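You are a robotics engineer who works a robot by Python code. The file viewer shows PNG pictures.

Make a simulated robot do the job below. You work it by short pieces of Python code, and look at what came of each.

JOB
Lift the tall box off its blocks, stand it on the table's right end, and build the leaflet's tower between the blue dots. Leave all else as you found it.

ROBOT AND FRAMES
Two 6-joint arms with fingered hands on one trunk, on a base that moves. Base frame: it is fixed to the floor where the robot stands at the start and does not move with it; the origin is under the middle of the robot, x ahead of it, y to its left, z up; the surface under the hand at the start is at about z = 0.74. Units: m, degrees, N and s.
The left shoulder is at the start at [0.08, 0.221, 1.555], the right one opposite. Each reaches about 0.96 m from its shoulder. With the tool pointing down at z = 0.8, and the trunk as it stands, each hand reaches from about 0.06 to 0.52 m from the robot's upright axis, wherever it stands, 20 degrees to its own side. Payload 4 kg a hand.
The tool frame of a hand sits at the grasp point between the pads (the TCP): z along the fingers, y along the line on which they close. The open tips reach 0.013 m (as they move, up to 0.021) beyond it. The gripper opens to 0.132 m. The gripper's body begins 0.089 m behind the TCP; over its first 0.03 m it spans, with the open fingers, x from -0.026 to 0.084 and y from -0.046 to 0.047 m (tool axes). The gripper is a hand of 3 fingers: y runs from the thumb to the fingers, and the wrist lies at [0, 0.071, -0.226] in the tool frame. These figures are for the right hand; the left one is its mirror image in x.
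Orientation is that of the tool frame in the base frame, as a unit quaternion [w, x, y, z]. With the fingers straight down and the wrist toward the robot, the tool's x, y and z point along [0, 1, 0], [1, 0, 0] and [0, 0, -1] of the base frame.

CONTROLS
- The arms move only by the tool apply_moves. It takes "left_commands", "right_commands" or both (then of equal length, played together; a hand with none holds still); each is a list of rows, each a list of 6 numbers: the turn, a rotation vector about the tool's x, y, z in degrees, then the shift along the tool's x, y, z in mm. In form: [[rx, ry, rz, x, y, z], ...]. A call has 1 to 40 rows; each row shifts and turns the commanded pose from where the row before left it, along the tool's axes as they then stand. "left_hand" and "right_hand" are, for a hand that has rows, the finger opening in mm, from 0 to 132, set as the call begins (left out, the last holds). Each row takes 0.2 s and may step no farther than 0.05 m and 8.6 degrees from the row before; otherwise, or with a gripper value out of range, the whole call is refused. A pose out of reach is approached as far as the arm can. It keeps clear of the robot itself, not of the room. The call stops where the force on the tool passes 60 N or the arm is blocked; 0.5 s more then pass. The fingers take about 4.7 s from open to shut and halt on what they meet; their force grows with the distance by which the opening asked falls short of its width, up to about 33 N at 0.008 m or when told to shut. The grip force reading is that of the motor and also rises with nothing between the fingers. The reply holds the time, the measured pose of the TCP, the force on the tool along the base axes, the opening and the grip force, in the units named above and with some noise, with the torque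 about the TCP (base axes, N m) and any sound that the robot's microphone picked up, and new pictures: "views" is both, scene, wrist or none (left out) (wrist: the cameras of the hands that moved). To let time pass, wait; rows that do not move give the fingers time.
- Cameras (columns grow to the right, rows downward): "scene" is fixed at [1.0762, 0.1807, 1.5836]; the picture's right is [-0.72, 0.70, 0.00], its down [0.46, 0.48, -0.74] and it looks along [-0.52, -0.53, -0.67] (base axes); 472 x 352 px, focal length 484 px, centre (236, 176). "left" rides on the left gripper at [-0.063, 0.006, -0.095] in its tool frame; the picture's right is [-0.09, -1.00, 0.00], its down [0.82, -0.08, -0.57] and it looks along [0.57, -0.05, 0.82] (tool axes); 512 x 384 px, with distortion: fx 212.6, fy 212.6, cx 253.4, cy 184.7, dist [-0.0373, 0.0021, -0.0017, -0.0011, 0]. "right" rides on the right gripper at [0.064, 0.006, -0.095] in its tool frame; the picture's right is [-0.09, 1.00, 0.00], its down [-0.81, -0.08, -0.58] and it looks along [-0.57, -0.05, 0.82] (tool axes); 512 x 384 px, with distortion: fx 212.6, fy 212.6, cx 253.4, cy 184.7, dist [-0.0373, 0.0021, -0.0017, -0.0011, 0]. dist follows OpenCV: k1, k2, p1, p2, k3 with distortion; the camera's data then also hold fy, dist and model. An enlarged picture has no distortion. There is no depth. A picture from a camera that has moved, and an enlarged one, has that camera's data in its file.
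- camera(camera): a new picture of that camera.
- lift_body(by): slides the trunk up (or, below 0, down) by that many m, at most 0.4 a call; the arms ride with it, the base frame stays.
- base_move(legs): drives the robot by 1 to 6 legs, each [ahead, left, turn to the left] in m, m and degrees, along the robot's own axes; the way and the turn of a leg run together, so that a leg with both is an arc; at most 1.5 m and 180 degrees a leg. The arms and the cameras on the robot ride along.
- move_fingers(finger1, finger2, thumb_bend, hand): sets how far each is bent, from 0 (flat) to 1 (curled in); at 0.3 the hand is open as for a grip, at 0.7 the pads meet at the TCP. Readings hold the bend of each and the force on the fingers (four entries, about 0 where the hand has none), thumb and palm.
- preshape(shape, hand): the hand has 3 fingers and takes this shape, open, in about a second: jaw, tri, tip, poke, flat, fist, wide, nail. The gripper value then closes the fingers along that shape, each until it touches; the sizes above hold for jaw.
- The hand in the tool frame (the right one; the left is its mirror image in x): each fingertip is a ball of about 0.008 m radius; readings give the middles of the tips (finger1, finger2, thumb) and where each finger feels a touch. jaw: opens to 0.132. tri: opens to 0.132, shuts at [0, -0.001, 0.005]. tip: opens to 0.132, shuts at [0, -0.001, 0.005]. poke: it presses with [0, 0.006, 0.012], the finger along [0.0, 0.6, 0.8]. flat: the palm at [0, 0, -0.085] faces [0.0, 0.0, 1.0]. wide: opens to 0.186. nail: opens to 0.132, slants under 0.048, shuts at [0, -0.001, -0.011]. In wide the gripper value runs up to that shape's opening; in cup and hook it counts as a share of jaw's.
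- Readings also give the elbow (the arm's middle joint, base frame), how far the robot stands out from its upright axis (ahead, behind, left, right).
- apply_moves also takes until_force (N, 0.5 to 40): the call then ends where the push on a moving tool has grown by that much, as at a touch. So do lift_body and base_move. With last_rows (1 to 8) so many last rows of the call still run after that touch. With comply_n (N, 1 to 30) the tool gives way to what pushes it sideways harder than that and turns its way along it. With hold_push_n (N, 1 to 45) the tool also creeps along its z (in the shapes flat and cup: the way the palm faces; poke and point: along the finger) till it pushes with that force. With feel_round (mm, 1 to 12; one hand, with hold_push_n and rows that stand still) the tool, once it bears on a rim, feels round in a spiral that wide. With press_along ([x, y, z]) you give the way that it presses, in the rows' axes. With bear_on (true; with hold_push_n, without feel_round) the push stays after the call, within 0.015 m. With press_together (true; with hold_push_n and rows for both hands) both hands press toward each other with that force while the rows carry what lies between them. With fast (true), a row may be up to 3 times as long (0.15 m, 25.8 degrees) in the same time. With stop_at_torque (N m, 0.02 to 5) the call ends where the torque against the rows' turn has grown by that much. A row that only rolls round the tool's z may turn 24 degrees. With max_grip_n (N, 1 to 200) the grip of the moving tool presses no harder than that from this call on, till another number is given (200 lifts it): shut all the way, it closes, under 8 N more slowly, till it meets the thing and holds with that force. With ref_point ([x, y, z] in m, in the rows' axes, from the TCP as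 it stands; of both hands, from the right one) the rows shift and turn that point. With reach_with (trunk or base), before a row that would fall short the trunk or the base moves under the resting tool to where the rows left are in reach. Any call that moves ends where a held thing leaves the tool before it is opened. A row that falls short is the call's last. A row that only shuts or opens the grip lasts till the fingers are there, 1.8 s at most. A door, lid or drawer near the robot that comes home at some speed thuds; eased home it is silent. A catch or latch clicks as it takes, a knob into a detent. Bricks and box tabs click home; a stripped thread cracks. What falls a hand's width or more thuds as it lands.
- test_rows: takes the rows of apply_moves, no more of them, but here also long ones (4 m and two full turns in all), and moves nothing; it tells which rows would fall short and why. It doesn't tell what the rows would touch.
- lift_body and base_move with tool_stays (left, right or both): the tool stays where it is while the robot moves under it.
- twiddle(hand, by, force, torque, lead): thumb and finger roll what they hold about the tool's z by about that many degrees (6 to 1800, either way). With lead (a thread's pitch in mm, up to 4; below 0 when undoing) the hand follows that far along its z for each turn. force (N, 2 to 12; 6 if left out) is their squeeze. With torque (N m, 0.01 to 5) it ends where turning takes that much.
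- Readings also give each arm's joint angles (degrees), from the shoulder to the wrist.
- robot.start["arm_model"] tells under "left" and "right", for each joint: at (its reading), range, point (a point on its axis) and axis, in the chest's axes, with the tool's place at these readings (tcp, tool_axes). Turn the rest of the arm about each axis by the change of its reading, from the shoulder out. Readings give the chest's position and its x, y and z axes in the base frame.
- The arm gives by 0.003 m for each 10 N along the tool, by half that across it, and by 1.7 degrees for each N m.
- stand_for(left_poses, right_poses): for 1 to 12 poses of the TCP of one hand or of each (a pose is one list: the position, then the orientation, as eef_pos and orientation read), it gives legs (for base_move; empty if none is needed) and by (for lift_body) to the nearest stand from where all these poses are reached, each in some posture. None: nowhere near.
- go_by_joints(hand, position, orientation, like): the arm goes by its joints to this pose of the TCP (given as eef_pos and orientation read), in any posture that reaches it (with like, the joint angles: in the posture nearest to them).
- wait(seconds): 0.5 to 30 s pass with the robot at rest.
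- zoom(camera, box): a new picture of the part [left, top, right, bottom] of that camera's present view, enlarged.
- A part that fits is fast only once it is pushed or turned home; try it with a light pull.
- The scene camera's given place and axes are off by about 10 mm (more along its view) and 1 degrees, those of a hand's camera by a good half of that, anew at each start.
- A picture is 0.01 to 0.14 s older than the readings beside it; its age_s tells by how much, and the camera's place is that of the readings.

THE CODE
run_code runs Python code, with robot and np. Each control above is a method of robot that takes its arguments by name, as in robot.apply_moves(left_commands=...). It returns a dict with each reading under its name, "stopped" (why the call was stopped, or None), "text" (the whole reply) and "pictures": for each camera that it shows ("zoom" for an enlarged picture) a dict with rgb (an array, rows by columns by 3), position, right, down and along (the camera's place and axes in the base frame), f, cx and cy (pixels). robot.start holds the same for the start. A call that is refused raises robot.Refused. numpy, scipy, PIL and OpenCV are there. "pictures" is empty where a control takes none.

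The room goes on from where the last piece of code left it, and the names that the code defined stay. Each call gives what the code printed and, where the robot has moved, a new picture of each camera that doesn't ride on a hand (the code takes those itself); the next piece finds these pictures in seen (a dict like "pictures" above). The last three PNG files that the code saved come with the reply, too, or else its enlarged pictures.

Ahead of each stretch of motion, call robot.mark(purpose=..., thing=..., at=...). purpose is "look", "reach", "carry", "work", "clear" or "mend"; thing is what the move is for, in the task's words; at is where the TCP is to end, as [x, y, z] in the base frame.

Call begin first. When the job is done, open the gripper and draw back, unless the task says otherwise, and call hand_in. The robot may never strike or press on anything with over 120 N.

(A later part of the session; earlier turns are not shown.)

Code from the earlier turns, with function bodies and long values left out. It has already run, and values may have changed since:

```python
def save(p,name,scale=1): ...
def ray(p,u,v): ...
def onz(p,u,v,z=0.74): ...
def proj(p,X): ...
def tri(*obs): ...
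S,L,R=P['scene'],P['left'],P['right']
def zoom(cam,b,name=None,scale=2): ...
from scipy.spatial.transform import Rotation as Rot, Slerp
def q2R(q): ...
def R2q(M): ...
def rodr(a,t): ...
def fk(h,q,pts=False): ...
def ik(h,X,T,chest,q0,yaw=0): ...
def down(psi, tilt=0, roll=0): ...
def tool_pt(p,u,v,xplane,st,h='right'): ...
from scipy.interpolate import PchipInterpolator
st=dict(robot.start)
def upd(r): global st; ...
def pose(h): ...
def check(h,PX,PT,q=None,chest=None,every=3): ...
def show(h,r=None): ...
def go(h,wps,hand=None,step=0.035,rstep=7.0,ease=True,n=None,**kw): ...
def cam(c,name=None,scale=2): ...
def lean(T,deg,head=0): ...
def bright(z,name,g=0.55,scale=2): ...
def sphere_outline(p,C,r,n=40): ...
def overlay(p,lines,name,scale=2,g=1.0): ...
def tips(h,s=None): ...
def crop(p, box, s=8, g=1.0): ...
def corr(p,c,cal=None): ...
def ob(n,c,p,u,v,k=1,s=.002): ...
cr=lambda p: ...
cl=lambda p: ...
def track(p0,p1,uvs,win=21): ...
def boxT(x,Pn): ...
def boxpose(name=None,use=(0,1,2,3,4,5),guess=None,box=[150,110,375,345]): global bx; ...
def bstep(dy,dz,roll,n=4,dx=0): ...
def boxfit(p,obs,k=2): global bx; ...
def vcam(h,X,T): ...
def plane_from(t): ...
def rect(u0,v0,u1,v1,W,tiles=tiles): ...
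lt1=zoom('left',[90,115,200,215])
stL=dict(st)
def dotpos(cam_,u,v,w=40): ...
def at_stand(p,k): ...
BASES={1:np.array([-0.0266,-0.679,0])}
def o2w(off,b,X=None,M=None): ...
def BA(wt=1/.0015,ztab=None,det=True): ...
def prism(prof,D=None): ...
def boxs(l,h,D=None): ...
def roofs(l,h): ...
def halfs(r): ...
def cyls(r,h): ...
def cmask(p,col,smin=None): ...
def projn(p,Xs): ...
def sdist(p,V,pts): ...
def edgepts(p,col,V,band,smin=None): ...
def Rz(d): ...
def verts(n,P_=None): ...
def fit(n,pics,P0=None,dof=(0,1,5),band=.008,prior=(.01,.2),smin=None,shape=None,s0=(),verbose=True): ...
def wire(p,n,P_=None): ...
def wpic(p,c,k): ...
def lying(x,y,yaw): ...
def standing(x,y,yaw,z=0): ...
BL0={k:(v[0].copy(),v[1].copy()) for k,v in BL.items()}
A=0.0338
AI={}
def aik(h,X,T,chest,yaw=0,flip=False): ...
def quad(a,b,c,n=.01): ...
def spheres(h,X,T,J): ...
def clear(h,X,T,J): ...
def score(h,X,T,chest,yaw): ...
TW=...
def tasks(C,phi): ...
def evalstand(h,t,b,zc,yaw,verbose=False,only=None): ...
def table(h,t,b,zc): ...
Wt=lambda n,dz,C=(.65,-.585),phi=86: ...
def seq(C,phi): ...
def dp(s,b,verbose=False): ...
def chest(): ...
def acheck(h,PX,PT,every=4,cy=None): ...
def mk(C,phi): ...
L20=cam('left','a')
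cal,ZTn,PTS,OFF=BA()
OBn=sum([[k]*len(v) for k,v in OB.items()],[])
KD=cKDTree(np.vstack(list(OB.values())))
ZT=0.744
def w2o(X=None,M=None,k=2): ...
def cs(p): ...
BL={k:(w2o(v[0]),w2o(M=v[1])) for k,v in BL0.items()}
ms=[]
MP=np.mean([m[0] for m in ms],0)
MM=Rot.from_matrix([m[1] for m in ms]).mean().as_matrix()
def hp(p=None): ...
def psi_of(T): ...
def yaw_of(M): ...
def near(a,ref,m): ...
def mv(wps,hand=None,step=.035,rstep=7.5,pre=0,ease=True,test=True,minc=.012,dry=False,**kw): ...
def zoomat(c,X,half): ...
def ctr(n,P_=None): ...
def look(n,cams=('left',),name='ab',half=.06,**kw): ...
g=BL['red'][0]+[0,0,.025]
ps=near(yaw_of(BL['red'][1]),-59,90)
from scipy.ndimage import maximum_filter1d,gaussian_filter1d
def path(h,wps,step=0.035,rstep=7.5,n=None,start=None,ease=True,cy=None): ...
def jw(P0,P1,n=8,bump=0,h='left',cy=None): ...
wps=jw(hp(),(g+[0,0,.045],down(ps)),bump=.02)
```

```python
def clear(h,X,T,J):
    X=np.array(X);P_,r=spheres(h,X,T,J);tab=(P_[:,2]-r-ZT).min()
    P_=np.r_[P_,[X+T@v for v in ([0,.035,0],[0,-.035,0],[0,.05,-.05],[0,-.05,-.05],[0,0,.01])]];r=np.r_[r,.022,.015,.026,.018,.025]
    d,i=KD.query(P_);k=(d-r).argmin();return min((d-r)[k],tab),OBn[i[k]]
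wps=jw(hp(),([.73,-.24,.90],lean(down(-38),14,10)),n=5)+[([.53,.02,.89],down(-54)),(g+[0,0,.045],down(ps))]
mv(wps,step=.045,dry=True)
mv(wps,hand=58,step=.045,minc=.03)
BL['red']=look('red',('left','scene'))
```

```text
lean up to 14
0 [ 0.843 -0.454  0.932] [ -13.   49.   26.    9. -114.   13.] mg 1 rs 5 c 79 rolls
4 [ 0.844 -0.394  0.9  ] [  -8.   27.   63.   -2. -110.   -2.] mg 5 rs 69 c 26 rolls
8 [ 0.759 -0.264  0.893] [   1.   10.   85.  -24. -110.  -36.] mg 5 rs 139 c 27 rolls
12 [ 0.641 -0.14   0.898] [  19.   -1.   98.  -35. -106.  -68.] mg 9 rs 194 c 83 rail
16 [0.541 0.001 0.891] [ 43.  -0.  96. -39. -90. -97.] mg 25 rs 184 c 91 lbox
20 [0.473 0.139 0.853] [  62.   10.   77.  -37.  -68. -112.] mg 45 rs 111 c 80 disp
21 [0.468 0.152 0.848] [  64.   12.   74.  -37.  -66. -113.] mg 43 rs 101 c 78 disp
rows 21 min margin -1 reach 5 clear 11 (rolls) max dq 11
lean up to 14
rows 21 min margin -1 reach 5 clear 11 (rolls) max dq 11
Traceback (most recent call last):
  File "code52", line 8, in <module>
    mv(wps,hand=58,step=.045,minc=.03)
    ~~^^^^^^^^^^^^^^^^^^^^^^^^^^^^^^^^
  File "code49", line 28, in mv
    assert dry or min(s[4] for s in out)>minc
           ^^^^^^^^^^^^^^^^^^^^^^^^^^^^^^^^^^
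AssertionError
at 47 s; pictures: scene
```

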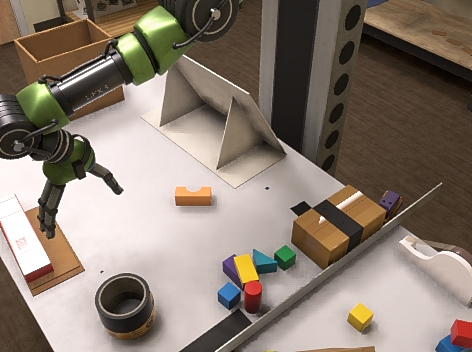

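```python
wps=jw(hp(),([.73,-.25,.95],lean(down(-38),22,10)),n=5,bump=.012)+[([.53,.02,.90],down(-54)),(g+[0,0,.045],down(ps))]
mv(wps,hand=58,step=.045,minc=.04)
BL['red']=look('red',('left','scene'))
```

```text
lean up to 15
rows 22 min margin -2 reach 5 clear 42 (rolls) max dq 11
left hand would fall short: row 2, 3, 4, 5, 6, 7, 8, 9, 10, 11, 12, 13, 14, 15, 16, 17, 18, 19, 20, 21, 22 (row 2: joint 5 at its end (1 is at the shoulder); short by 0.011 m and 5.0 degrees; another posture of the arm reaches the last pose; with reach_with the robot looks for a place from which the rows are in reach)
left fingertips at the last pose, as now bent (base frame): [[0.496, 0.082, 0.843], [0.516, 0.095, 0.843], [0.43, 0.217, 0.843]]
Traceback (most recent call last):
  File "code53", line 3, in <module>
    mv(wps,hand=58,step=.045,minc=.04)
    ~~^^^^^^^^^^^^^^^^^^^^^^^^^^^^^^^^
  File "code49", line 27, in mv
    if 'would fall short' in t: print(t);assert dry
                                                ^^^
AssertionError
at 47 s; pictures: scene
```

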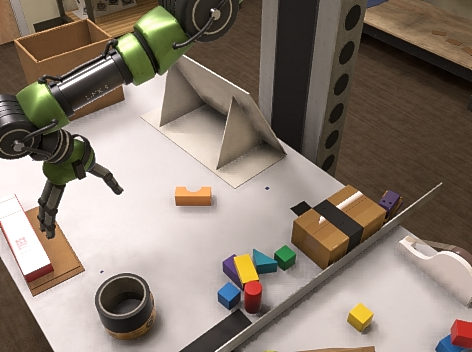

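```python
def path(h,wps,step=0.035,rstep=7.5,n=None,start=None,ease=True):
    X0,T0=pose(h) if start is None else start
    Xs=[X0]+[np.array(w[0],float) for w in wps];Ts=[T0]
    for w in wps: Ts.append(Ts[-1] if w[1] is None else w[1])
    s=[0];stp=[]
    for i in range(1,len(Xs)):
        a=np.degrees(Rot.from_matrix(Ts[i-1].T@Ts[i]).magnitude());stp.append(wps[i-1][2] if len(wps[i-1])>2 else step)
        s.append(s[-1]+max(np.linalg.norm(Xs[i]-Xs[i-1])/stp[-1],a/rstep,1e-3))
    s=np.array(s);K=max(20,int(s[-1]*6));u=np.clip(np.linspace(0,s[-1],K),0,s[-1]);DX=PchipInterpolator(s,np.array(Xs))(u);RT=Slerp(s,Rot.from_matrix(Ts))(u)
    seg=np.clip(np.searchsorted(s,(u[1:]+u[:-1])/2)-1,0,len(stp)-1)
    d=np.maximum(np.linalg.norm(np.diff(DX,axis=0),axis=1)/np.array(stp)[seg],np.degrees((RT[:-1].inv()*RT[1:]).magnitude())/rstep)+1e-6;L_=np.r_[0,np.cumsum(d)]
    N=n or max(1,int(np.ceil(L_[-1]-.01)))+(2 if ease else 0)
    while True:
        w=np.ones(N)
        if ease and N>=4: w[0]=w[-1]=.35;w[1]=w[-2]=.7
        v=np.clip(np.r_[0,np.cumsum(w)]/w.sum()*L_[-1],0,L_[-1]);PX=np.array([np.interp(v,L_,DX[:,k]) for k in range(3)]).T;PT=Slerp(L_,RT)(v).as_matrix()
        rows=np.array([np.r_[np.degrees(Rot.from_matrix(PT[i].T@PT[i+1]).as_rotvec()),PT[i].T@(PX[i+1]-PX[i])*1000] for i in range(N)])
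        if np.linalg.norm(rows[:,:3],axis=1).max()<8.5 and np.linalg.norm(rows[:,3:],axis=1).max()<49: break
        N+=1
    return rows.tolist(),PX,PT
wps=jw(hp(),([.73,-.25,.95],lean(down(-38),22,10)),n=5,bump=.008)+[([.53,.02,.90],down(-54)),(g+[0,0,.045],down(ps))]
mv(wps,hand=58,step=.045,minc=.035)
BL['red']=look('red',('left','scene'))
```

```text
rows 20 min margin -1 reach 5 clear 37 (rolls) max dq 12
t 51.7 at [0.4677 0.152  0.8478] err [-0.2 -0.2 -0. ] [-0.1  0.1  0.1] read [-0.3 -1.2 -1. ] F [-0.7, 0.7, 0.4] open 0.0574 ff [0.0, 0.1, 0.0, 0.0, 0.0, 0.1] q7 -113.0 chest z 1.4998 None
red pos [0.4674 0.1554 0.7778] yaw 31.2 d [-0.5  3.2  0.4] dims [] inl 204/206 rms 0.28
red pos [0.4683 0.1523 0.7778] yaw 30.9 d [0.4 0.1 0.1] dims [] inl 88/113 rms 0.13
red pos [0.4671 0.1551 0.7778] yaw 30.7 d [-0.8  2.9 -0.1] dims [] inl 248/319 rms 0.33
at 52 s; pictures: scene, a.png, b.png
```

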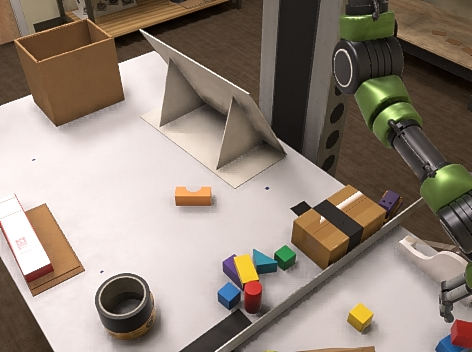

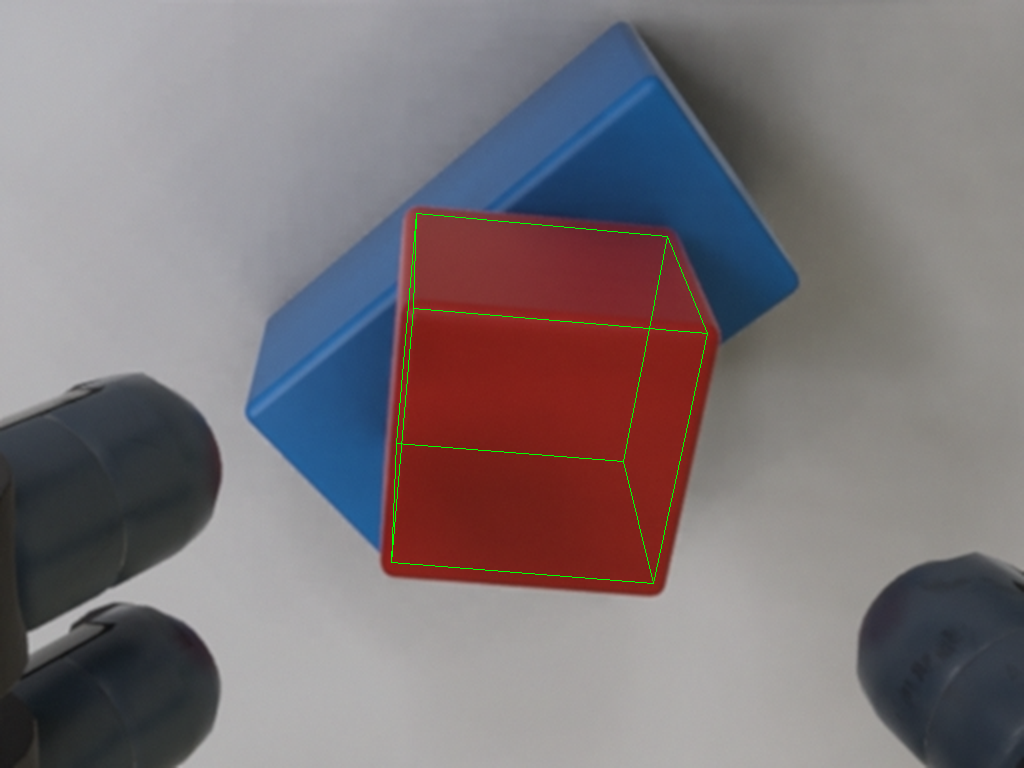

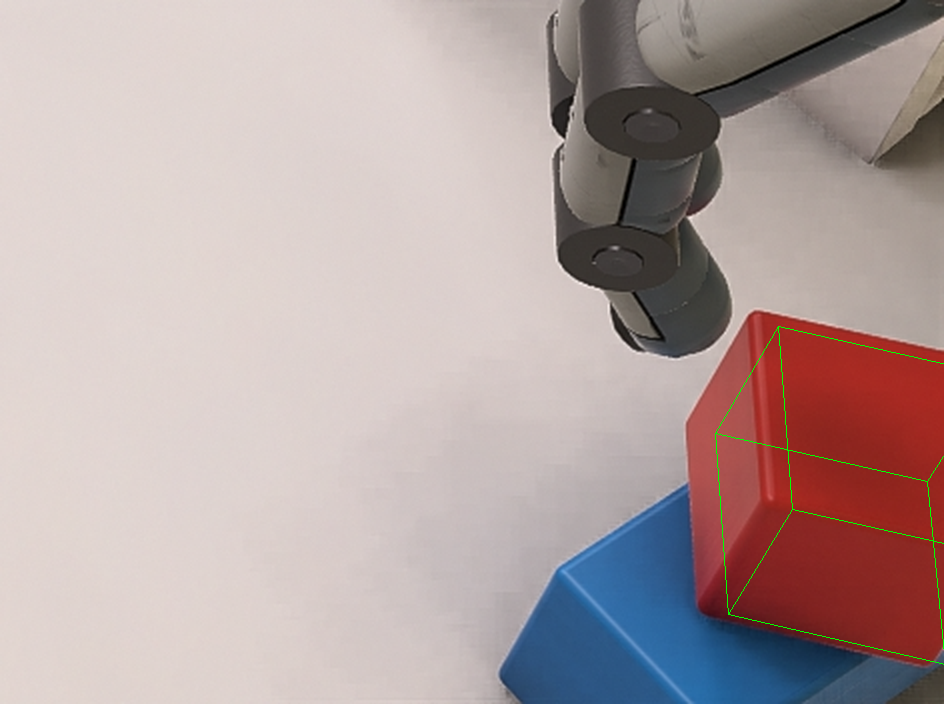

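```python
p=zoomat('left',ctr('red'),.06)
fit('red',[p],dof=(0,1,2,5));BL['red']=fit('red',[p]);fit('bluelong',[p],dof=(0,1,2,5));BL['bluelong']=fit('bluelong',[p])
def grip(n=12,hand=0):
    upd(robot.apply_moves(left_commands=[[0]*6],left_hand=hand,max_grip_n=n))
    if st['left_finger forces'][4]<n*.5: upd(robot.apply_moves(left_commands=[[0]*6]*2))
    print('t',st['t'],'open',st['left_opening'],'ff',st['left_finger forces'],'tips',st['left_fingertips'],'F',st['left_contact_force'],st['stopped'])
g=BL['red'][0]+[0,0,.025];ps=near(yaw_of(BL['red'][1]),-59,90)
mv([(g,down(ps))],hand=48,step=.014)
grip(12)
BL['red']=look('red',dof=(0,1,2,3,4,5))
print(st['text'])
```

```text
red pos [0.4677 0.1559 0.7765] yaw 30.8 d [ 0.6  0.7 -1.3  0.1] dims [] inl 207/207 rms 0.20
red pos [0.4674 0.1554 0.7778] yaw 31.2 d [0.3 0.2 0.5] dims [] inl 203/207 rms 0.28
bluelong pos [0.4709 0.1568 0.7406] yaw -13.3 d [ 2.1  4.9 -3.3  0.1] dims [] inl 68/115 rms 0.23
bluelong pos [0.4691 0.1542 0.7439] yaw -16.2 d [ 0.3  2.3 -2.7] dims [] inl 46/115 rms 0.30
rows 6 min margin 43 reach 68 clear 48 (disp) max dq 3
t 53.8 at [0.4683 0.1568 0.8033] err [0.9 1.4 0.5] [ 0.   0.  -0.4] read [ 0.8 -1.5 -0.8] F [0.1, -1.1, 0.9] open 0.0472 ff [0.0, 0.0, 0.0, 0.0, 0.0, 0.0] q7 -106.8 chest z 1.4998 None
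t 55.4 open 0.0317 ff [5.5, 5.5, 0.0, 0.1, 11.0, 0.1] tips [[-0.0124, 0.0228, 0.0039], [0.0124, 0.0231, 0.0038], [-0.0001, -0.0237, 0.0022]] F [-0.8, -0.1, -0.2] None
red pos [0.4669 0.1581 0.7789] yaw 30.8 d [-0.4  1.9  1.1  2.7  0.3 -0.3] dims [] inl 211/211 rms 0.17
t: 55.4
left_eef_pos: [0.4681, 0.1554, 0.8018]
left_orientation: [0.0, 0.964, 0.265, -0.001]
left_contact_force: [-0.8, -0.1, -0.2]
left_mean force: [-0.2, 0.01, 0.12]
left_wrist_torque: [0.0, 0.03, 0.04]
left_opening: 0.0317
left_grasp_force: 12.2
left_shape: jaw
left_bend: [0.61, 0.61, 0.6]
left_finger forces: [5.5, 5.5, 0.0, 0.1, 11.0, 0.1]
left_fingertips: [[-0.0124, 0.0228, 0.0039], [0.0124, 0.0231, 0.0038], [-0.0001, -0.0237, 0.0022]]
left_touch: [[-0.0121, 0.0166, 0.0048], [0.0125, 0.0171, 0.0055], [-0.0008, -0.017, 0.0026]]
left_joint angles: [64.2, 14.7, 0.0, 61.4, -39.3, -58.6, -106.9]
left_elbow: [0.3591, -0.1939, 1.1487]
right_eef_pos: [0.3094, -1.1888, 0.9966]
right_orientation: [0.003, 0.191, 0.982, 0.001]
right_contact_force: [-0.2, 0.1, 0.5]
right_mean force: [-0.02, 0.0, 0.13]
right_wrist_torque: [-0.01, 0.03, 0.0]
right_opening: 0.1305
right_grasp_force: 0.0
right_shape: jaw
right_bend: [0.3, 0.3, 0.31]
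right_finger forces: [0.0, 0.0, 0.0, 0.0, 0.0, 0.1]
right_fingertips: [[0.0115, 0.0743, 0.0055], [-0.0117, 0.0747, 0.0053], [-0.0002, -0.0748, 0.003]]
right_joint angles: [83.8, 0.4, 0.0, 112.0, -17.6, -76.6, -153.7]
right_elbow: [0.3018, -0.7953, 1.1274]
left joints allow a turn about the tool's z of: [40.0, -80.0]
trunk travel left (down, up): [-0.754, 0.086]
robot x, y, heading: [0.2184, -0.5336, -0.5]
stands out: [0.344, 0.29, 0.752, 0.738]
chest position: [0.2213, -0.5328, 1.4998]
chest axes: [[1.0, -0.0097, -0.0009], [0.0097, 1.0, -0.0002], [0.0009, 0.0002, 1.0]]
at 55 s; pictures: scene, a.png
```

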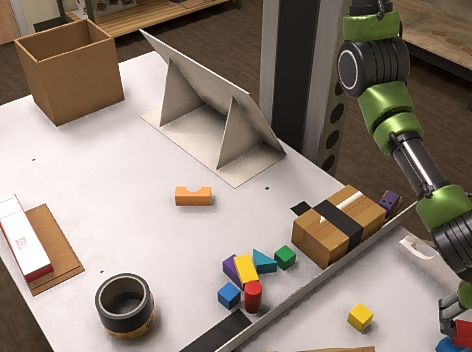

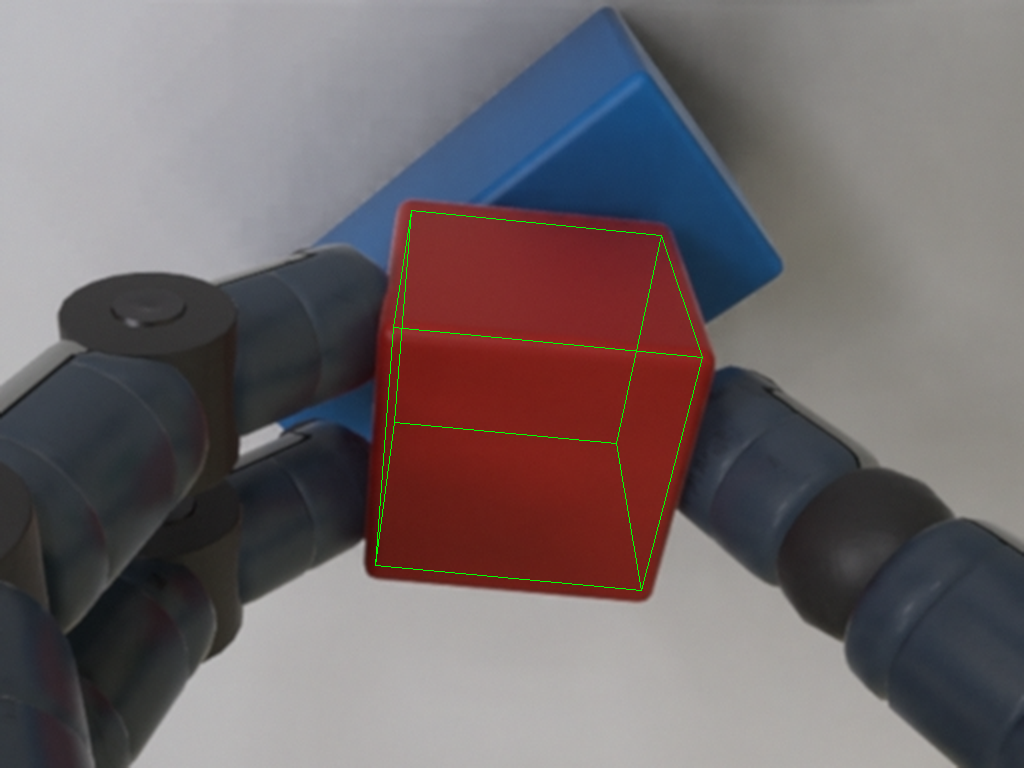

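```python
hpm=hp
def meas():
    X,T=hpm();X2,T2=pose('left');return (X+X2)/2,Rot.from_matrix([T,T2]).mean().as_matrix()
Xm,Tm=meas();CMD=((Xm+g)/2,Rot.from_matrix([Tm,down(ps)]).mean().as_matrix())
def hp(): return CMD[0].copy(),CMD[1].copy()
def cl(p):
    q=dict(p);X,T=CMD;q['position']=X+T@MP;q['right'],q['down'],q['along']=(T@MM).T;return corr(q,'left')
def mv(wps,hand=None,step=.035,rstep=7.5,pre=0,ease=True,test=True,minc=.012,dry=False,**kw):
    global CMD
    rows,PX,PT=path('left',wps,step,rstep,start=hp(),ease=ease);rows=[[0]*6]*pre+rows
    if test:
        out=acheck('left',PX,PT,3 if dry else 0)
        t=robot.test_rows(left_commands=rows[:40])['text']
        if 'would fall short' in t: print(t);assert dry
        assert dry or min(s[4] for s in out)>minc
    if dry: return
    a={} if hand is None else {'left_hand':hand}
    for i in range(0,len(rows),40):
        upd(robot.apply_moves(left_commands=rows[i:i+40],**a,**kw))
        if st['stopped']: break
    X,T=meas();dX=X-PX[-1];dR=Rot.from_matrix(T@PT[-1].T).as_rotvec()
    if st['stopped']:
        d=PX[-1]-PX[0];d/=np.linalg.norm(d);CMD=(PX[-1]+d*(dX@d),PT[-1]) if len(wps)==1 and np.linalg.norm(dR)<.02 else (X,T)
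    else:
        k=.5 if np.linalg.norm(PX[-1]-PX[0])>.1 else 0;CMD=(PX[-1]+k*dX,Rot.from_rotvec(k*dR).as_matrix()@PT[-1])
    print('t',st['t'],'at',CMD[0],'err',(dX*1000).round(1),np.degrees(dR).round(1),'F',st['left_contact_force'],'open',st['left_opening'],'ff',st['left_finger forces'],'q7',st['left_joint angles'][6],'chest z',st['chest position'][2],st['stopped'])
    for l in st['text'].split('\n'):
        if 'sound' in l.lower() or 'heard' in l.lower(): print('  ',l)
def inhand(n,name='a',P0=None,**kw):
    global HOLD
    X,T=CMD;P0=P0 or (X+T@HOLD[0],T@HOLD[1]);p=zoomat('left',ctr(n,P0),.06)
    P_=fit(n,[p],P0,dof=range(6),**{'prior':(.004,.06),**kw});HOLD=(T.T@(P_[0]-X),T.T@P_[1]);BL[n]=P_
    print(' hold',(HOLD[0]*1000).round(1),'tilt in world',np.degrees(np.cross([0,0,1],P_[1][:,2])).round(1))
    if name: overlay(p,wire(p,n,P_),name)
    return p
def hand_for(Xb,Mb):
    T=Mb@HOLD[1].T;return np.array(Xb)-T@HOLD[0],T
def for_psi(yaw,psi,sym=180):
    # block yaw (mod sym) at which the hand's heading is nearest psi
    return Rz(min((yaw+k for k in range(0,360,sym)),key=lambda y:abs((psi_of(Rz(y)@HOLD[1].T)-psi+180)%360-180)))
up=lambda d:np.array([0,0,d])
inhand('red',P0=BL['red'])
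yb=yaw_of(BL['blue'][1]);tgt=BL['blue'][0]+Rz(yb)@[A+.002,0,0]
Xt,Tt=hand_for(tgt,for_psi(yb,-87,90));X,T=hp()
robot.mark(purpose='carry',thing='red cube',at=Xt.tolist())
mv([(X+up(.03),T,.015),([.53,.02,.875],down(-66)),([.69,-.19,.87],down(-84)),(Xt+up(.045),Tt,.025)],step=.04)
inhand('red');BL['blue']=look('blue',('left','scene'),'bc')
```

```text
red pos [0.4668 0.1569 0.7781] yaw 31.0 d [-0.1 -1.2 -0.8  0.1 -0.1  0.2] dims [] inl 210/210 rms 0.17
 hold [-0.1 -1.4 24.7] tilt in world [ 2.7  0.2 -0. ]
rows 18 min margin 24 reach 68 clear 31 (rolls) max dq 9
t 60.3 at [ 0.7386 -0.2099  0.8143] err [2.8 1.8 1.3] [ 0.1 -0.3  0.2] F [0.3, 0.9, 0.2] open 0.0302 ff [5.8, 5.8, 0.1, 0.0, 11.6, 0.1] q7 -86.2 chest z 1.5003 None
red pos [ 0.738  -0.2091  0.7895] yaw 2.7 d [-0.1  0.8 -0.  -1.  -0.5 -0. ] dims [] inl 208/218 rms 0.20
 hold [-0.1 -1.8 24.7] tilt in world [-1.  -0.6  0. ]
blue pos [ 0.6999 -0.2118  0.7439] yaw 2.9 d [-0.8  0.3  0.2] dims [] inl 143/199 rms 0.25
Traceback (most recent call last):
  File "code56", line 48, in <module>
    inhand('red');BL['blue']=look('blue',('left','scene'),'bc')
                             ~~~~^^^^^^^^^^^^^^^^^^^^^^^^^^^^^^
  File "code49", line 46, in look
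    for p in ps: fit(n,[p],**kw)
                 ~~~^^^^^^^^^^^^
  File "code35", line 52, in fit
    r=res(x);w=1/(1+(r/np.where(r>0,2*fs,fs))**2)
  File "code35", line 48, in res
    return np.concatenate([sdist(p,V,e) for p,e in zip(pics,E) if len(e)])*1000
           ~~~~~~~~~~~~~~^^^^^^^^^^^^^^^^^^^^^^^^^^^^^^^^^^^^^^^^^^^^^^^^^
ValueError: need at least one array to concatenate
at 60 s; pictures: scene, a.png
```

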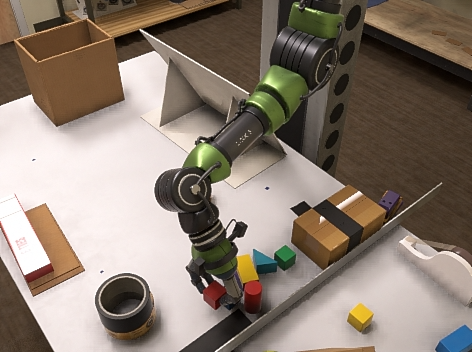

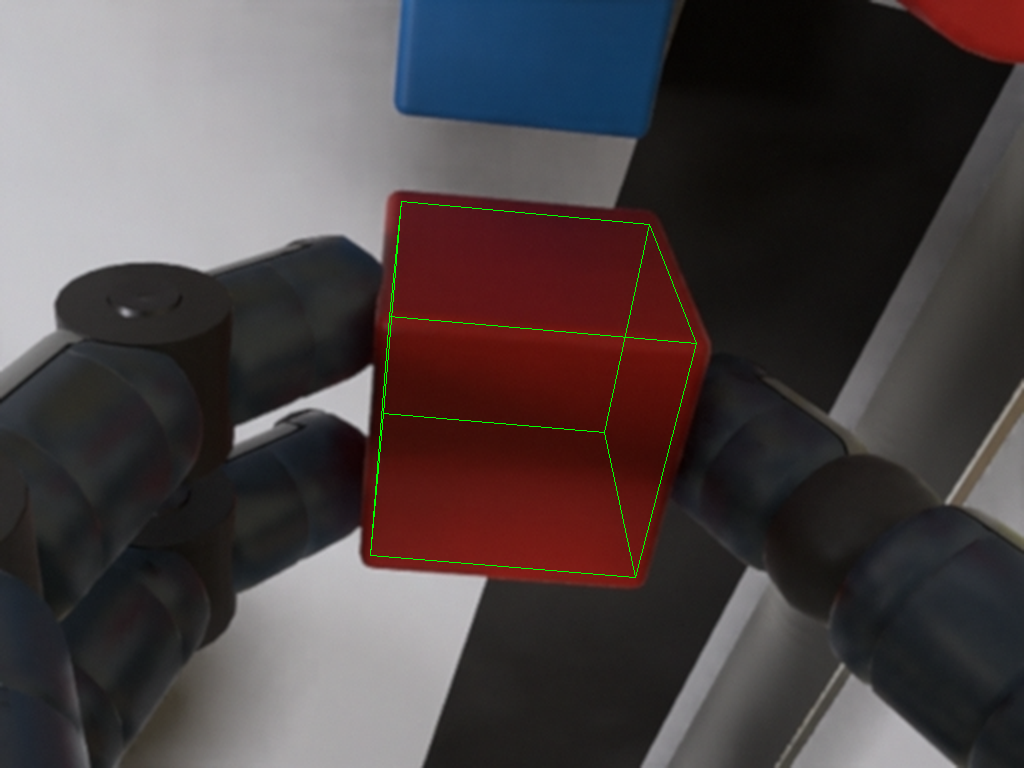

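```python
look('blue',dof=(0,1,2,5));BL['blue']=look('blue')
yb=yaw_of(BL['blue'][1]);tgt=BL['blue'][0]+Rz(yb)@[A+.002,0,0]
def setdown(n,tgt,M,over=.004,f=2.5,minc=.008):
    Xt,Tt=hand_for(tgt,M);X,T=hp();h=X[2]-Xt[2]
    mv([(Xt+up(max(over+.001,h*.8)),Tt),(Xt+up(over),Tt)],step=.01,minc=minc)
    mv([(Xt-up(.005),Tt)],step=.0015,ease=False,test=False,until_force=f)
    X,T=hp();BL[n]=(X+T@HOLD[0],T@HOLD[1]);print('block z err mm %.1f'%((BL[n][0][2]-tgt[2])*1000));BL[n]=(np.r_[BL[n][0][:2],tgt[2]],Rz(yaw_of(BL[n][1])))
setdown('red',tgt,for_psi(yb,-87,90))
p=cam('left','a')
```

```text
blue pos [ 0.7005 -0.2117  0.7421] yaw 3.2 d [-0.3  0.4 -1.8  0.6] dims [] inl 152/199 rms 0.19
blue pos [ 0.6999 -0.2118  0.7439] yaw 2.7 d [-0.9  0.3  0.1] dims [] inl 141/199 rms 0.23
rows 7 min margin 34 reach 52 clear 25 (rolls) max dq 2
t 62.1 at [ 0.7365 -0.2113  0.7726] err [0.8 0.5 1.6] [-0.1  0.1  0.2] F [-0.4, 0.1, -0.2] open 0.0302 ff [5.8, 5.8, 0.0, 0.0, 11.4, 0.1] q7 -80.3 chest z 1.5003 None
t 63.9 at [ 0.7365 -0.2113  0.7687] err [1.  0.5 5.1] [-0.1  0.   0.1] F [-0.1, -0.7, 1.1] open 0.0306 ff [5.9, 6.3, 0.1, 0.0, 12.0, 0.0] q7 -79.6 chest z 1.5003 stopped in row 6 (left hand): the force on the tool changed by as much as was asked; the commanded pose now lies on the row's line, as far along as the tool got
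block z err mm 0.1
at 64 s; pictures: scene, a.png
```

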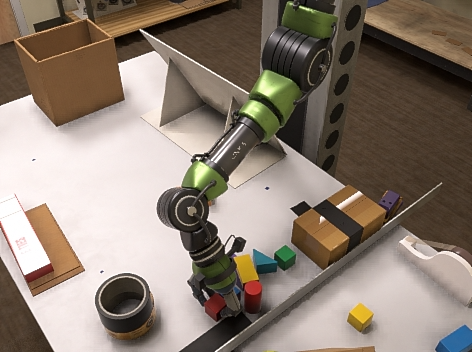

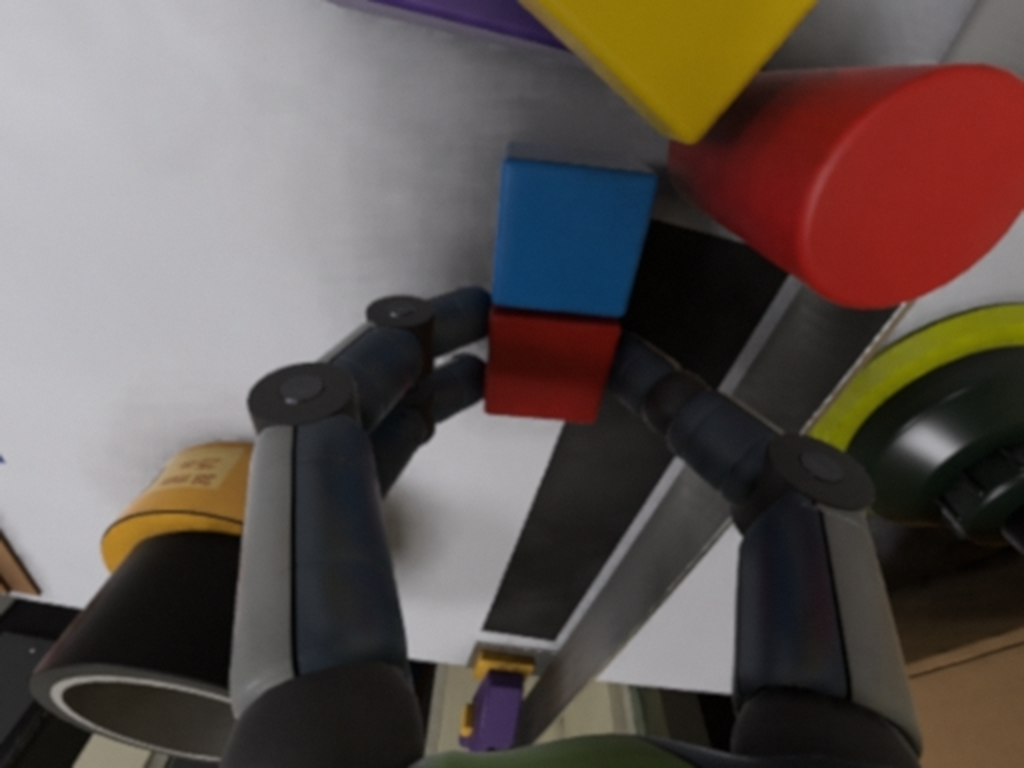

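```python
def release(thing,op=46):
    robot.mark(purpose='clear',thing=thing,at=(hp()[0]).tolist())
    upd(robot.apply_moves(left_commands=[[0]*6],left_hand=op));print('t',st['t'],'open',st['left_opening'],st['left_finger forces'],st['stopped'])
    for l in st['text'].split('\n'):
        if 'sound' in l.lower() or 'heard' in l.lower(): print('  ',l)
release('red cube')
BL['bluelong']=standing(.4695,.1545,-13.3)
g=BL['bluelong'][0]+up(.025);ps=-103.3;X,T=hp()
robot.mark(purpose='reach',thing='blue bar',at=g.tolist())
mv([(X+up(.04),T,.02),([.68,-.17,.86],down(-90)),([.53,.04,.86],down(-100)),(g+up(.045),down(ps),.03)],hand=56,step=.045)
look('bluelong',dof=(0,1,2,5));BL['bluelong']=look('bluelong')
BL['red']=look('red',('scene',),'b');BL['blue']=look('blue',('scene',),'b')
p=cl(cam('left','c'))
```

```text
t 65.1 open 0.0457 [0.0, 0.0, 0.0, 0.1, 0.0, 0.1] None
rows 17 min margin 4 reach 49 clear 25 (rolls) max dq 12
t 69.5 at [0.4697 0.1551 0.8139] err [ 0.3  1.2 -0.1] [-0.2  0.  -0.1] F [-0.4, 0.1, 0.5] open 0.0559 ff [0.0, 0.0, 0.1, 0.1, 0.0, 0.0] q7 -168.9 chest z 1.5012 None
bluelong pos [0.4714 0.1553 0.7431] yaw -14.3 d [ 1.9  0.8 -0.9 -1. ] dims [] inl 227/248 rms 0.09
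bluelong pos [0.4707 0.1553 0.744 ] yaw -14.1 d [ 1.2  0.8 -0.8] dims [] inl 227/248 rms 0.14
red pos [ 0.7355 -0.2128  0.7439] yaw 2.8 d [-0.2 -2.7  0. ] dims [] inl 98/117 rms 0.12
blue pos [ 0.7005 -0.2141  0.7439] yaw 2.6 d [ 0.6 -2.3 -0.2] dims [] inl 48/66 rms 0.07
at 70 s; pictures: scene, a.png, b.png, c.png
```

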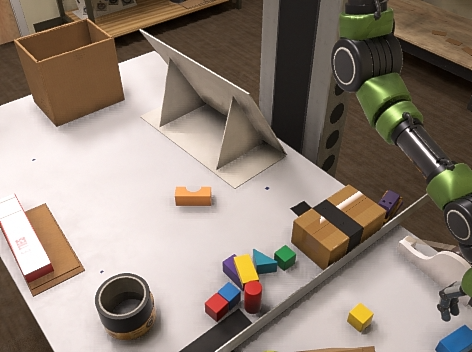

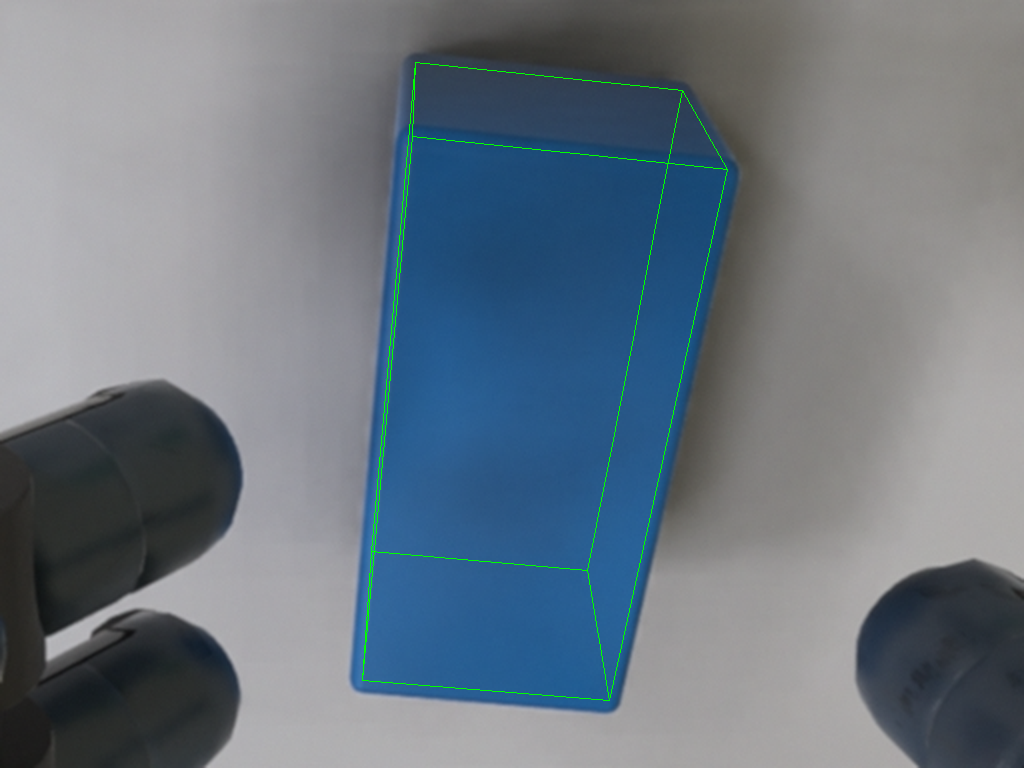

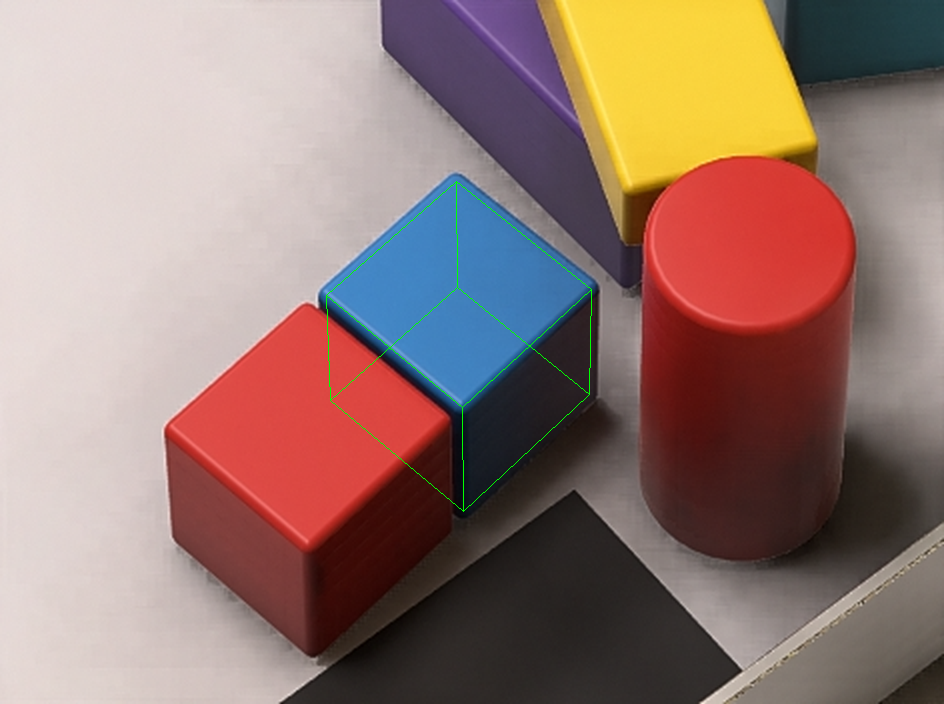

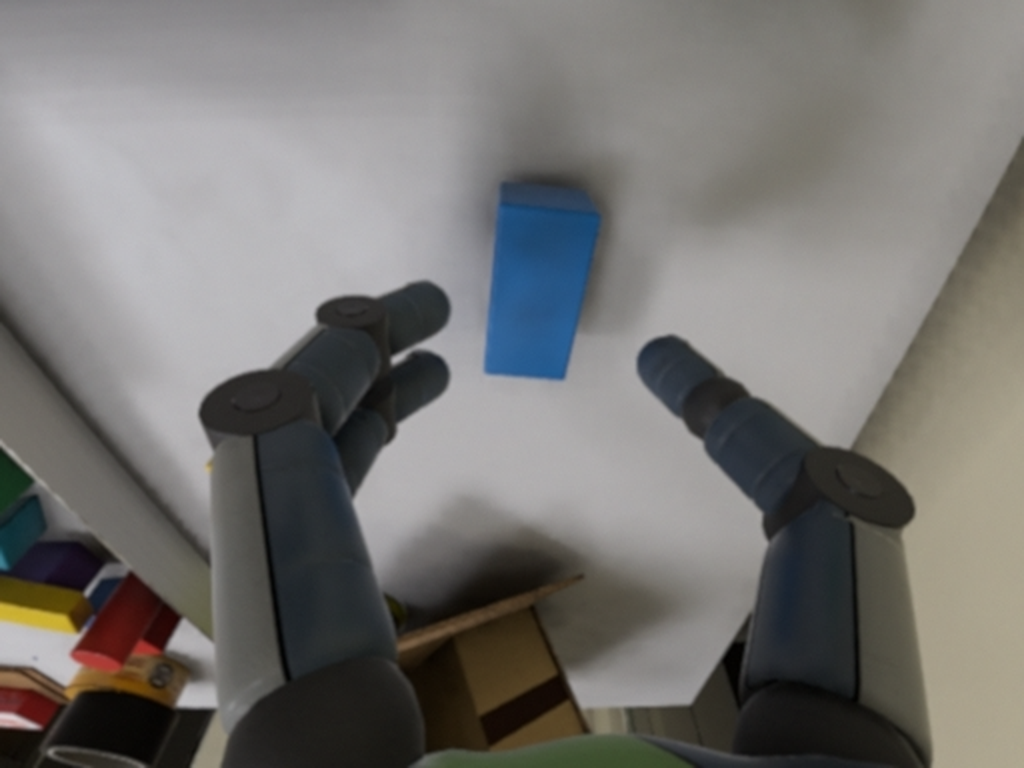

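```python
g=BL['bluelong'][0]+up(.025)
mv([(g,down(-103.6))],hand=46,step=.014)
grip(10)
inhand('bluelong',P0=BL['bluelong'])
c,_=chest()
for C,phi in (((.655,-.62),60),((.655,-.62),50),((.665,-.615),52)):
    print(C,phi);table('left',{k:v for k,v in mk(C,phi).items() if k.startswith('put')},(c[0]-.008,c[1]),c[2])
```

```text
rows 6 min margin 4 reach 62 clear 32 (disp) max dq 3
t 71.2 at [0.4707 0.1553 0.769 ] err [ 0.4 -1.9 -1.7] [-0.2  0.   0.2] F [0.8, -1.0, 0.0] open 0.0471 ff [0.1, 0.1, 0.0, 0.1, 0.0, 0.1] q7 -166.2 chest z 1.5012 None
t 72.6 open 0.0304 ff [4.3, 4.2, 0.0, 0.0, 8.7, 0.0] tips [[-0.0118, 0.0219, 0.0055], [0.0119, 0.0231, 0.0049], [-0.0009, -0.024, 0.0034]] F [-0.4, 0.1, -0.6] None
bluelong pos [0.4698 0.1562 0.7451] yaw -14.4 d [-0.7  1.3  1.1 -1.2  0.7 -0.2] dims [] inl 162/266 rms 0.23
 hold [-1.1 -0.7 23.9] tilt in world [-1.2  0.7  0. ]
(0.655, -0.62) 60
put purple 0: 1.0 q5-7 42 -73 79 rs 57 c 30s | 180: 1.0 q5-7 -37 -85 -60 rs 38 c 29s
put green 0: 1.2 q5-7 41 -79 83 rs 80 c 34s | 180: 1.1 q5-7 -37 -91 -65 rs 60 c 33s
put yellow 0: 1.4 q5-7 40 -83 87 rs 104 c 41s | 180: 1.3 q5-7 -37 -96 -69 rs 84 c 40s
put roof 0: 2.1 q5-7 40 -93 96 rs 136 c 63s | 180: 1.1 q5-7 -39 -106 -78 rs 115 c 66s
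put bluelong 0: 0.7 q5-7 44 -67 71 rs 10 c 99s | 90: 0.8 q5-7 -14 -31 -158 rs 52 c 24s | 180: -0.5 q5-7 -40 -71 -52 rs -7 c 104s | 270: -3.1 q5-7 5 -94 7 rs -46 c 97t
put arch (-90, 55, 180): -1.4 q5-7 32 -109 -37 rs -20 c 119r | (90, 55, 0): 0.0 q5-7 -69 -70 -137 rs 24 c 1s | (90, 45, 180): 1.5 q5-7 56 -50 160 rs 100 c 46s | (90, 60, 180): 1.9 q5-7 76 -56 148 rs 59 c 55s
put pair 90: 0.8 q5-7 33 -33 161 rs 67 c 24s | 270: -1.8 q5-7 13 -94 -14 rs -26 c 99t
put half 90: 0.4 q5-7 25 -37 169 rs 92 c 27s | 270: -0.3 q5-7 12 -95 -12 rs -5 c 117t
(0.655, -0.62) 50
put purple 0: 1.4 q5-7 40 -79 70 rs 48 c 41s | 180: 0.7 q5-7 -40 -80 -69 rs 47 c 21s
put green 0: 1.4 q5-7 39 -85 75 rs 71 c 43s | 180: 0.9 q5-7 -39 -86 -73 rs 70 c 28s
put yellow 0: 1.5 q5-7 39 -90 79 rs 95 c 46s | 180: 1.2 q5-7 -39 -91 -78 rs 94 c 35s
put roof 0: 1.9 q5-7 40 -99 88 rs 126 c 68s | 180: 1.8 q5-7 -40 -100 -86 rs 124 c 62s
put bluelong 0: 0.1 q5-7 43 -68 61 rs 1 c 104t | 90: -0.8 q5-7 -1 -30 -178 rs 52 c 25s | 180: 0.0 q5-7 -43 -67 -59 rs 0 c 101s | 270: -3.2 q5-7 0 -95 0 rs -47 c 104t
put arch (-90, 55, 180): -2.8 q5-7 25 -114 -42 rs -41 c 136r | (90, 55, 0): -0.6 q5-7 -70 -63 -145 rs 48 c -18s | (90, 45, 180): 1.9 q5-7 59 -58 152 rs 80 c 57s | (90, 60, 180): 2.4 q5-7 75 -64 142 rs 36 c 74s
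put pair 90: 1.2 q5-7 42 -38 145 rs 53 c 35s | 270: -2.7 q5-7 7 -96 -20 rs -40 c 99t
put half 90: 1.1 q5-7 34 -42 153 rs 79 c 34s | 270: -1.2 q5-7 6 -97 -18 rs -17 c 113t
(0.665, -0.615) 52
put purple 0: 1.5 q5-7 40 -79 71 rs 46 c 45s | 180: 0.9 q5-7 -40 -80 -68 rs 43 c 26s
put green 0: 1.5 q5-7 40 -84 75 rs 69 c 45s | 180: 1.0 q5-7 -39 -86 -73 rs 66 c 30s
put yellow 0: 1.6 q5-7 39 -89 79 rs 93 c 47s | 180: 1.3 q5-7 -39 -91 -77 rs 90 c 37s
put roof 0: 2.0 q5-7 40 -98 88 rs 123 c 71s | 180: 1.8 q5-7 -40 -100 -86 rs 120 c 64s
put bluelong 0: -0.1 q5-7 44 -65 59 rs 0 c 104t | 90: -0.6 q5-7 -2 -29 -176 rs 49 c 29s | 180: -0.2 q5-7 -43 -67 -57 rs -3 c 104s | 270: -3.4 q5-7 0 -95 1 rs -50 c 93t
put arch (-90, 55, 180): -2.9 q5-7 26 -113 -41 rs -43 c 129r | (90, 55, 0): -0.3 q5-7 -70 -63 -144 rs 43 c -9s | (90, 45, 180): 2.0 q5-7 59 -57 152 rs 79 c 60s | (90, 60, 180): 2.4 q5-7 75 -63 142 rs 35 c 77s
put pair 90: 1.3 q5-7 41 -37 146 rs 52 c 38s | 270: -2.8 q5-7 8 -96 -20 rs -42 c 93t
put half 90: 1.2 q5-7 34 -41 154 rs 77 c 37s | 270: -1.3 q5-7 7 -97 -18 rs -20 c 105t
at 73 s; pictures: scene, a.png
```

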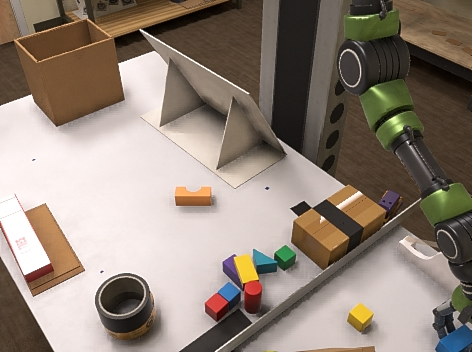

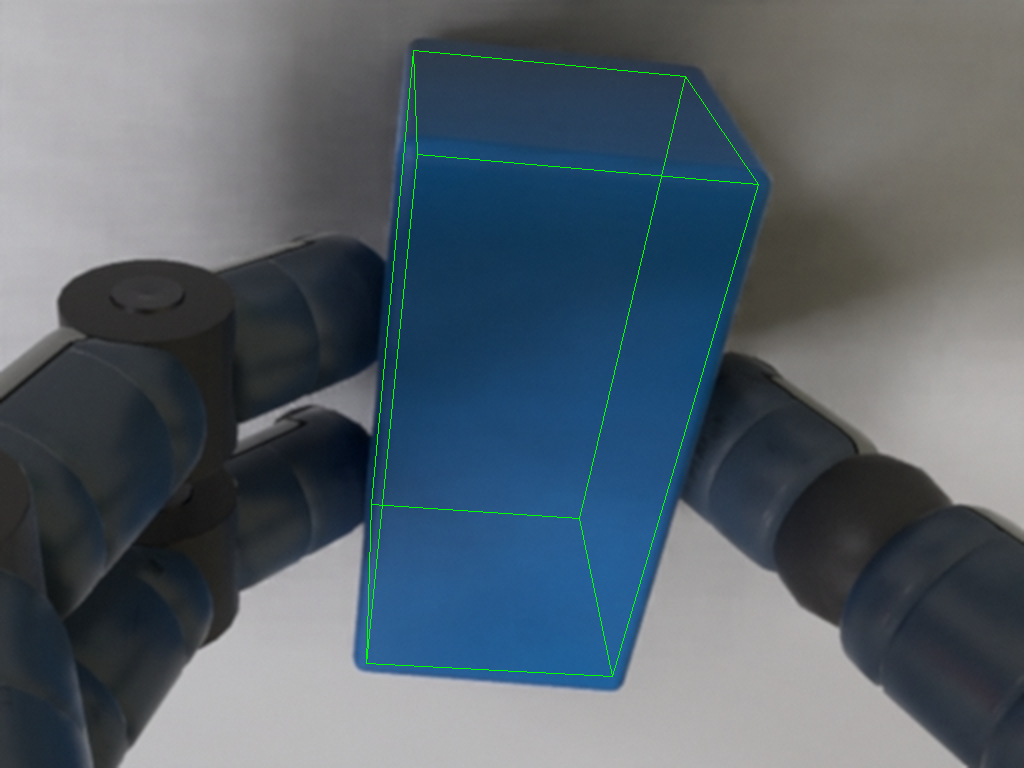

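```python
TC=np.array([.652,-.615,ZT]);PHI=52.;TY=PHI+90
def slot(n): return TC+Rz(TY)@np.array(TW[n])
Xt,Tt=hand_for(slot('bluelong'),for_psi(TY,PHI+180));X,T=hp()
robot.mark(purpose='carry',thing='blue bar',at=Xt.tolist())
wps=[(X+up(.03),down(-103),.015),([.54,.04,.865],down(-100)),([.62,-.2,.88],down(-108)),([.665,-.5,.85],down(-122)),(Xt+up(.045),Tt,.03)]
mv(wps,step=.045)
inhand('bluelong')
mv([(Xt-up(.005),Tt)],dry=True)
print(st['left_joint angles'])
```

```text
rows 25 min margin 6 reach 32 clear 32 (disp) max dq 10
t 78.8 at [ 0.6786 -0.6381  0.8121] err [-1.3 -0.5 -1.6] [0.2 0.2 0.1] F [0.5, 0.2, -1.2] open 0.0303 ff [4.3, 4.3, 0.1, 0.0, 8.7, 0.0] q7 -69.0 chest z 1.5014 None
bluelong pos [ 0.679  -0.6361  0.7879] yaw -38.1 d [ 0.3  0.2 -0.3  0.8 -0.5 -0.2] dims [] inl 197/255 rms 0.18
 hold [-1.  -1.2 24.2] tilt in world [ 0.9 -0.4  0. ]
0 [ 0.679 -0.638  0.812] [-48.  25.  48. -41. -84. -70.] mg 31 rs 34 c 68 stand
3 [ 0.679 -0.638  0.771] [-48.  32.  27. -43. -74. -61.] mg 25 rs 6 c 82 stand
4 [ 0.679 -0.638  0.763] [-48.  37.  15. -44. -69. -56.] mg 13 rs 0 c 97 stand
rows 4 min margin 13 reach 0 clear 68 (stand) max dq 12
[-48.9, 24.9, 0.0, 47.2, -40.5, -84.3, -69.0]
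at 79 s; pictures: scene, a.png
```

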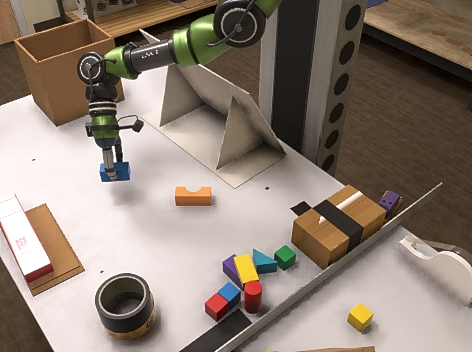

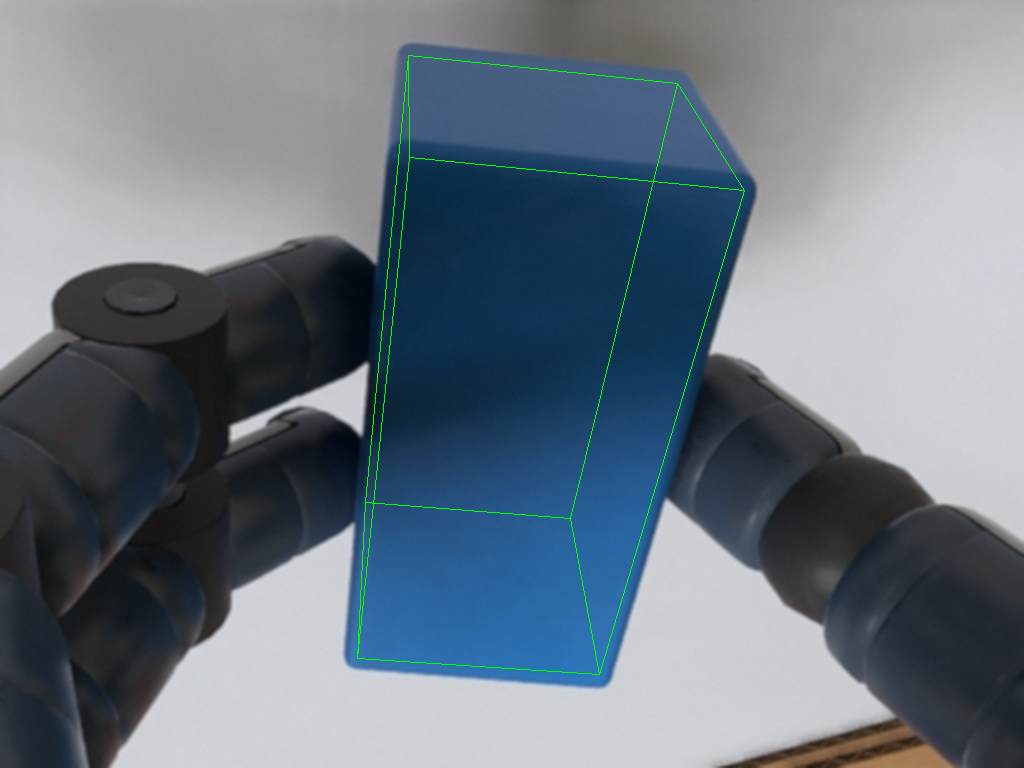

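```python
TC=np.array([.649,-.613,ZT])
setdown('bluelong',slot('bluelong'),for_psi(TY,PHI+180))
release('blue bar')
BL['bluelong']=look('bluelong',('left','scene'))
```

```text
rows 7 min margin 30 reach 11 clear 65 (stand) max dq 4
t 80.6 at [ 0.676  -0.6359  0.7722] err [ 1.8 -0.6 -0.3] [-0.2 -0.1  0. ] F [-0.5, -0.9, -0.5] open 0.0304 ff [4.1, 5.0, 0.0, 0.0, 9.3, 0.1] q7 -62.1 chest z 1.5014 None
t 82.2 at [ 0.676  -0.6359  0.7663] err [ 2.  -1.2  3.1] [-0.2 -0.1  0. ] F [-0.5, 0.2, 1.0] open 0.0307 ff [4.6, 5.3, 0.0, 0.0, 9.7, 0.0] q7 -60.2 chest z 1.5014 stopped in row 5 (left hand): the force on the tool changed by as much as was asked; the commanded pose now lies on the row's line, as far along as the tool got
block z err mm -1.9
t 83.5 open 0.0458 [0.1, 0.0, 0.0, 0.1, 0.0, 0.1] None
bluelong pos [ 0.6747 -0.6331  0.744 ] yaw -37.1 d [-1.4  1.1  0.9] dims [] inl 169/261 rms 0.33
bluelong pos [ 0.6766 -0.6353  0.744 ] yaw -37.3 d [ 0.4 -1.   0.7] dims [] inl 52/117 rms 0.28
bluelong pos [ 0.6747 -0.6332  0.744 ] yaw -37.1 d [-1.5  1.1  0.9] dims [] inl 204/378 rms 0.31
at 83 s; pictures: scene, a.png, b.png
```

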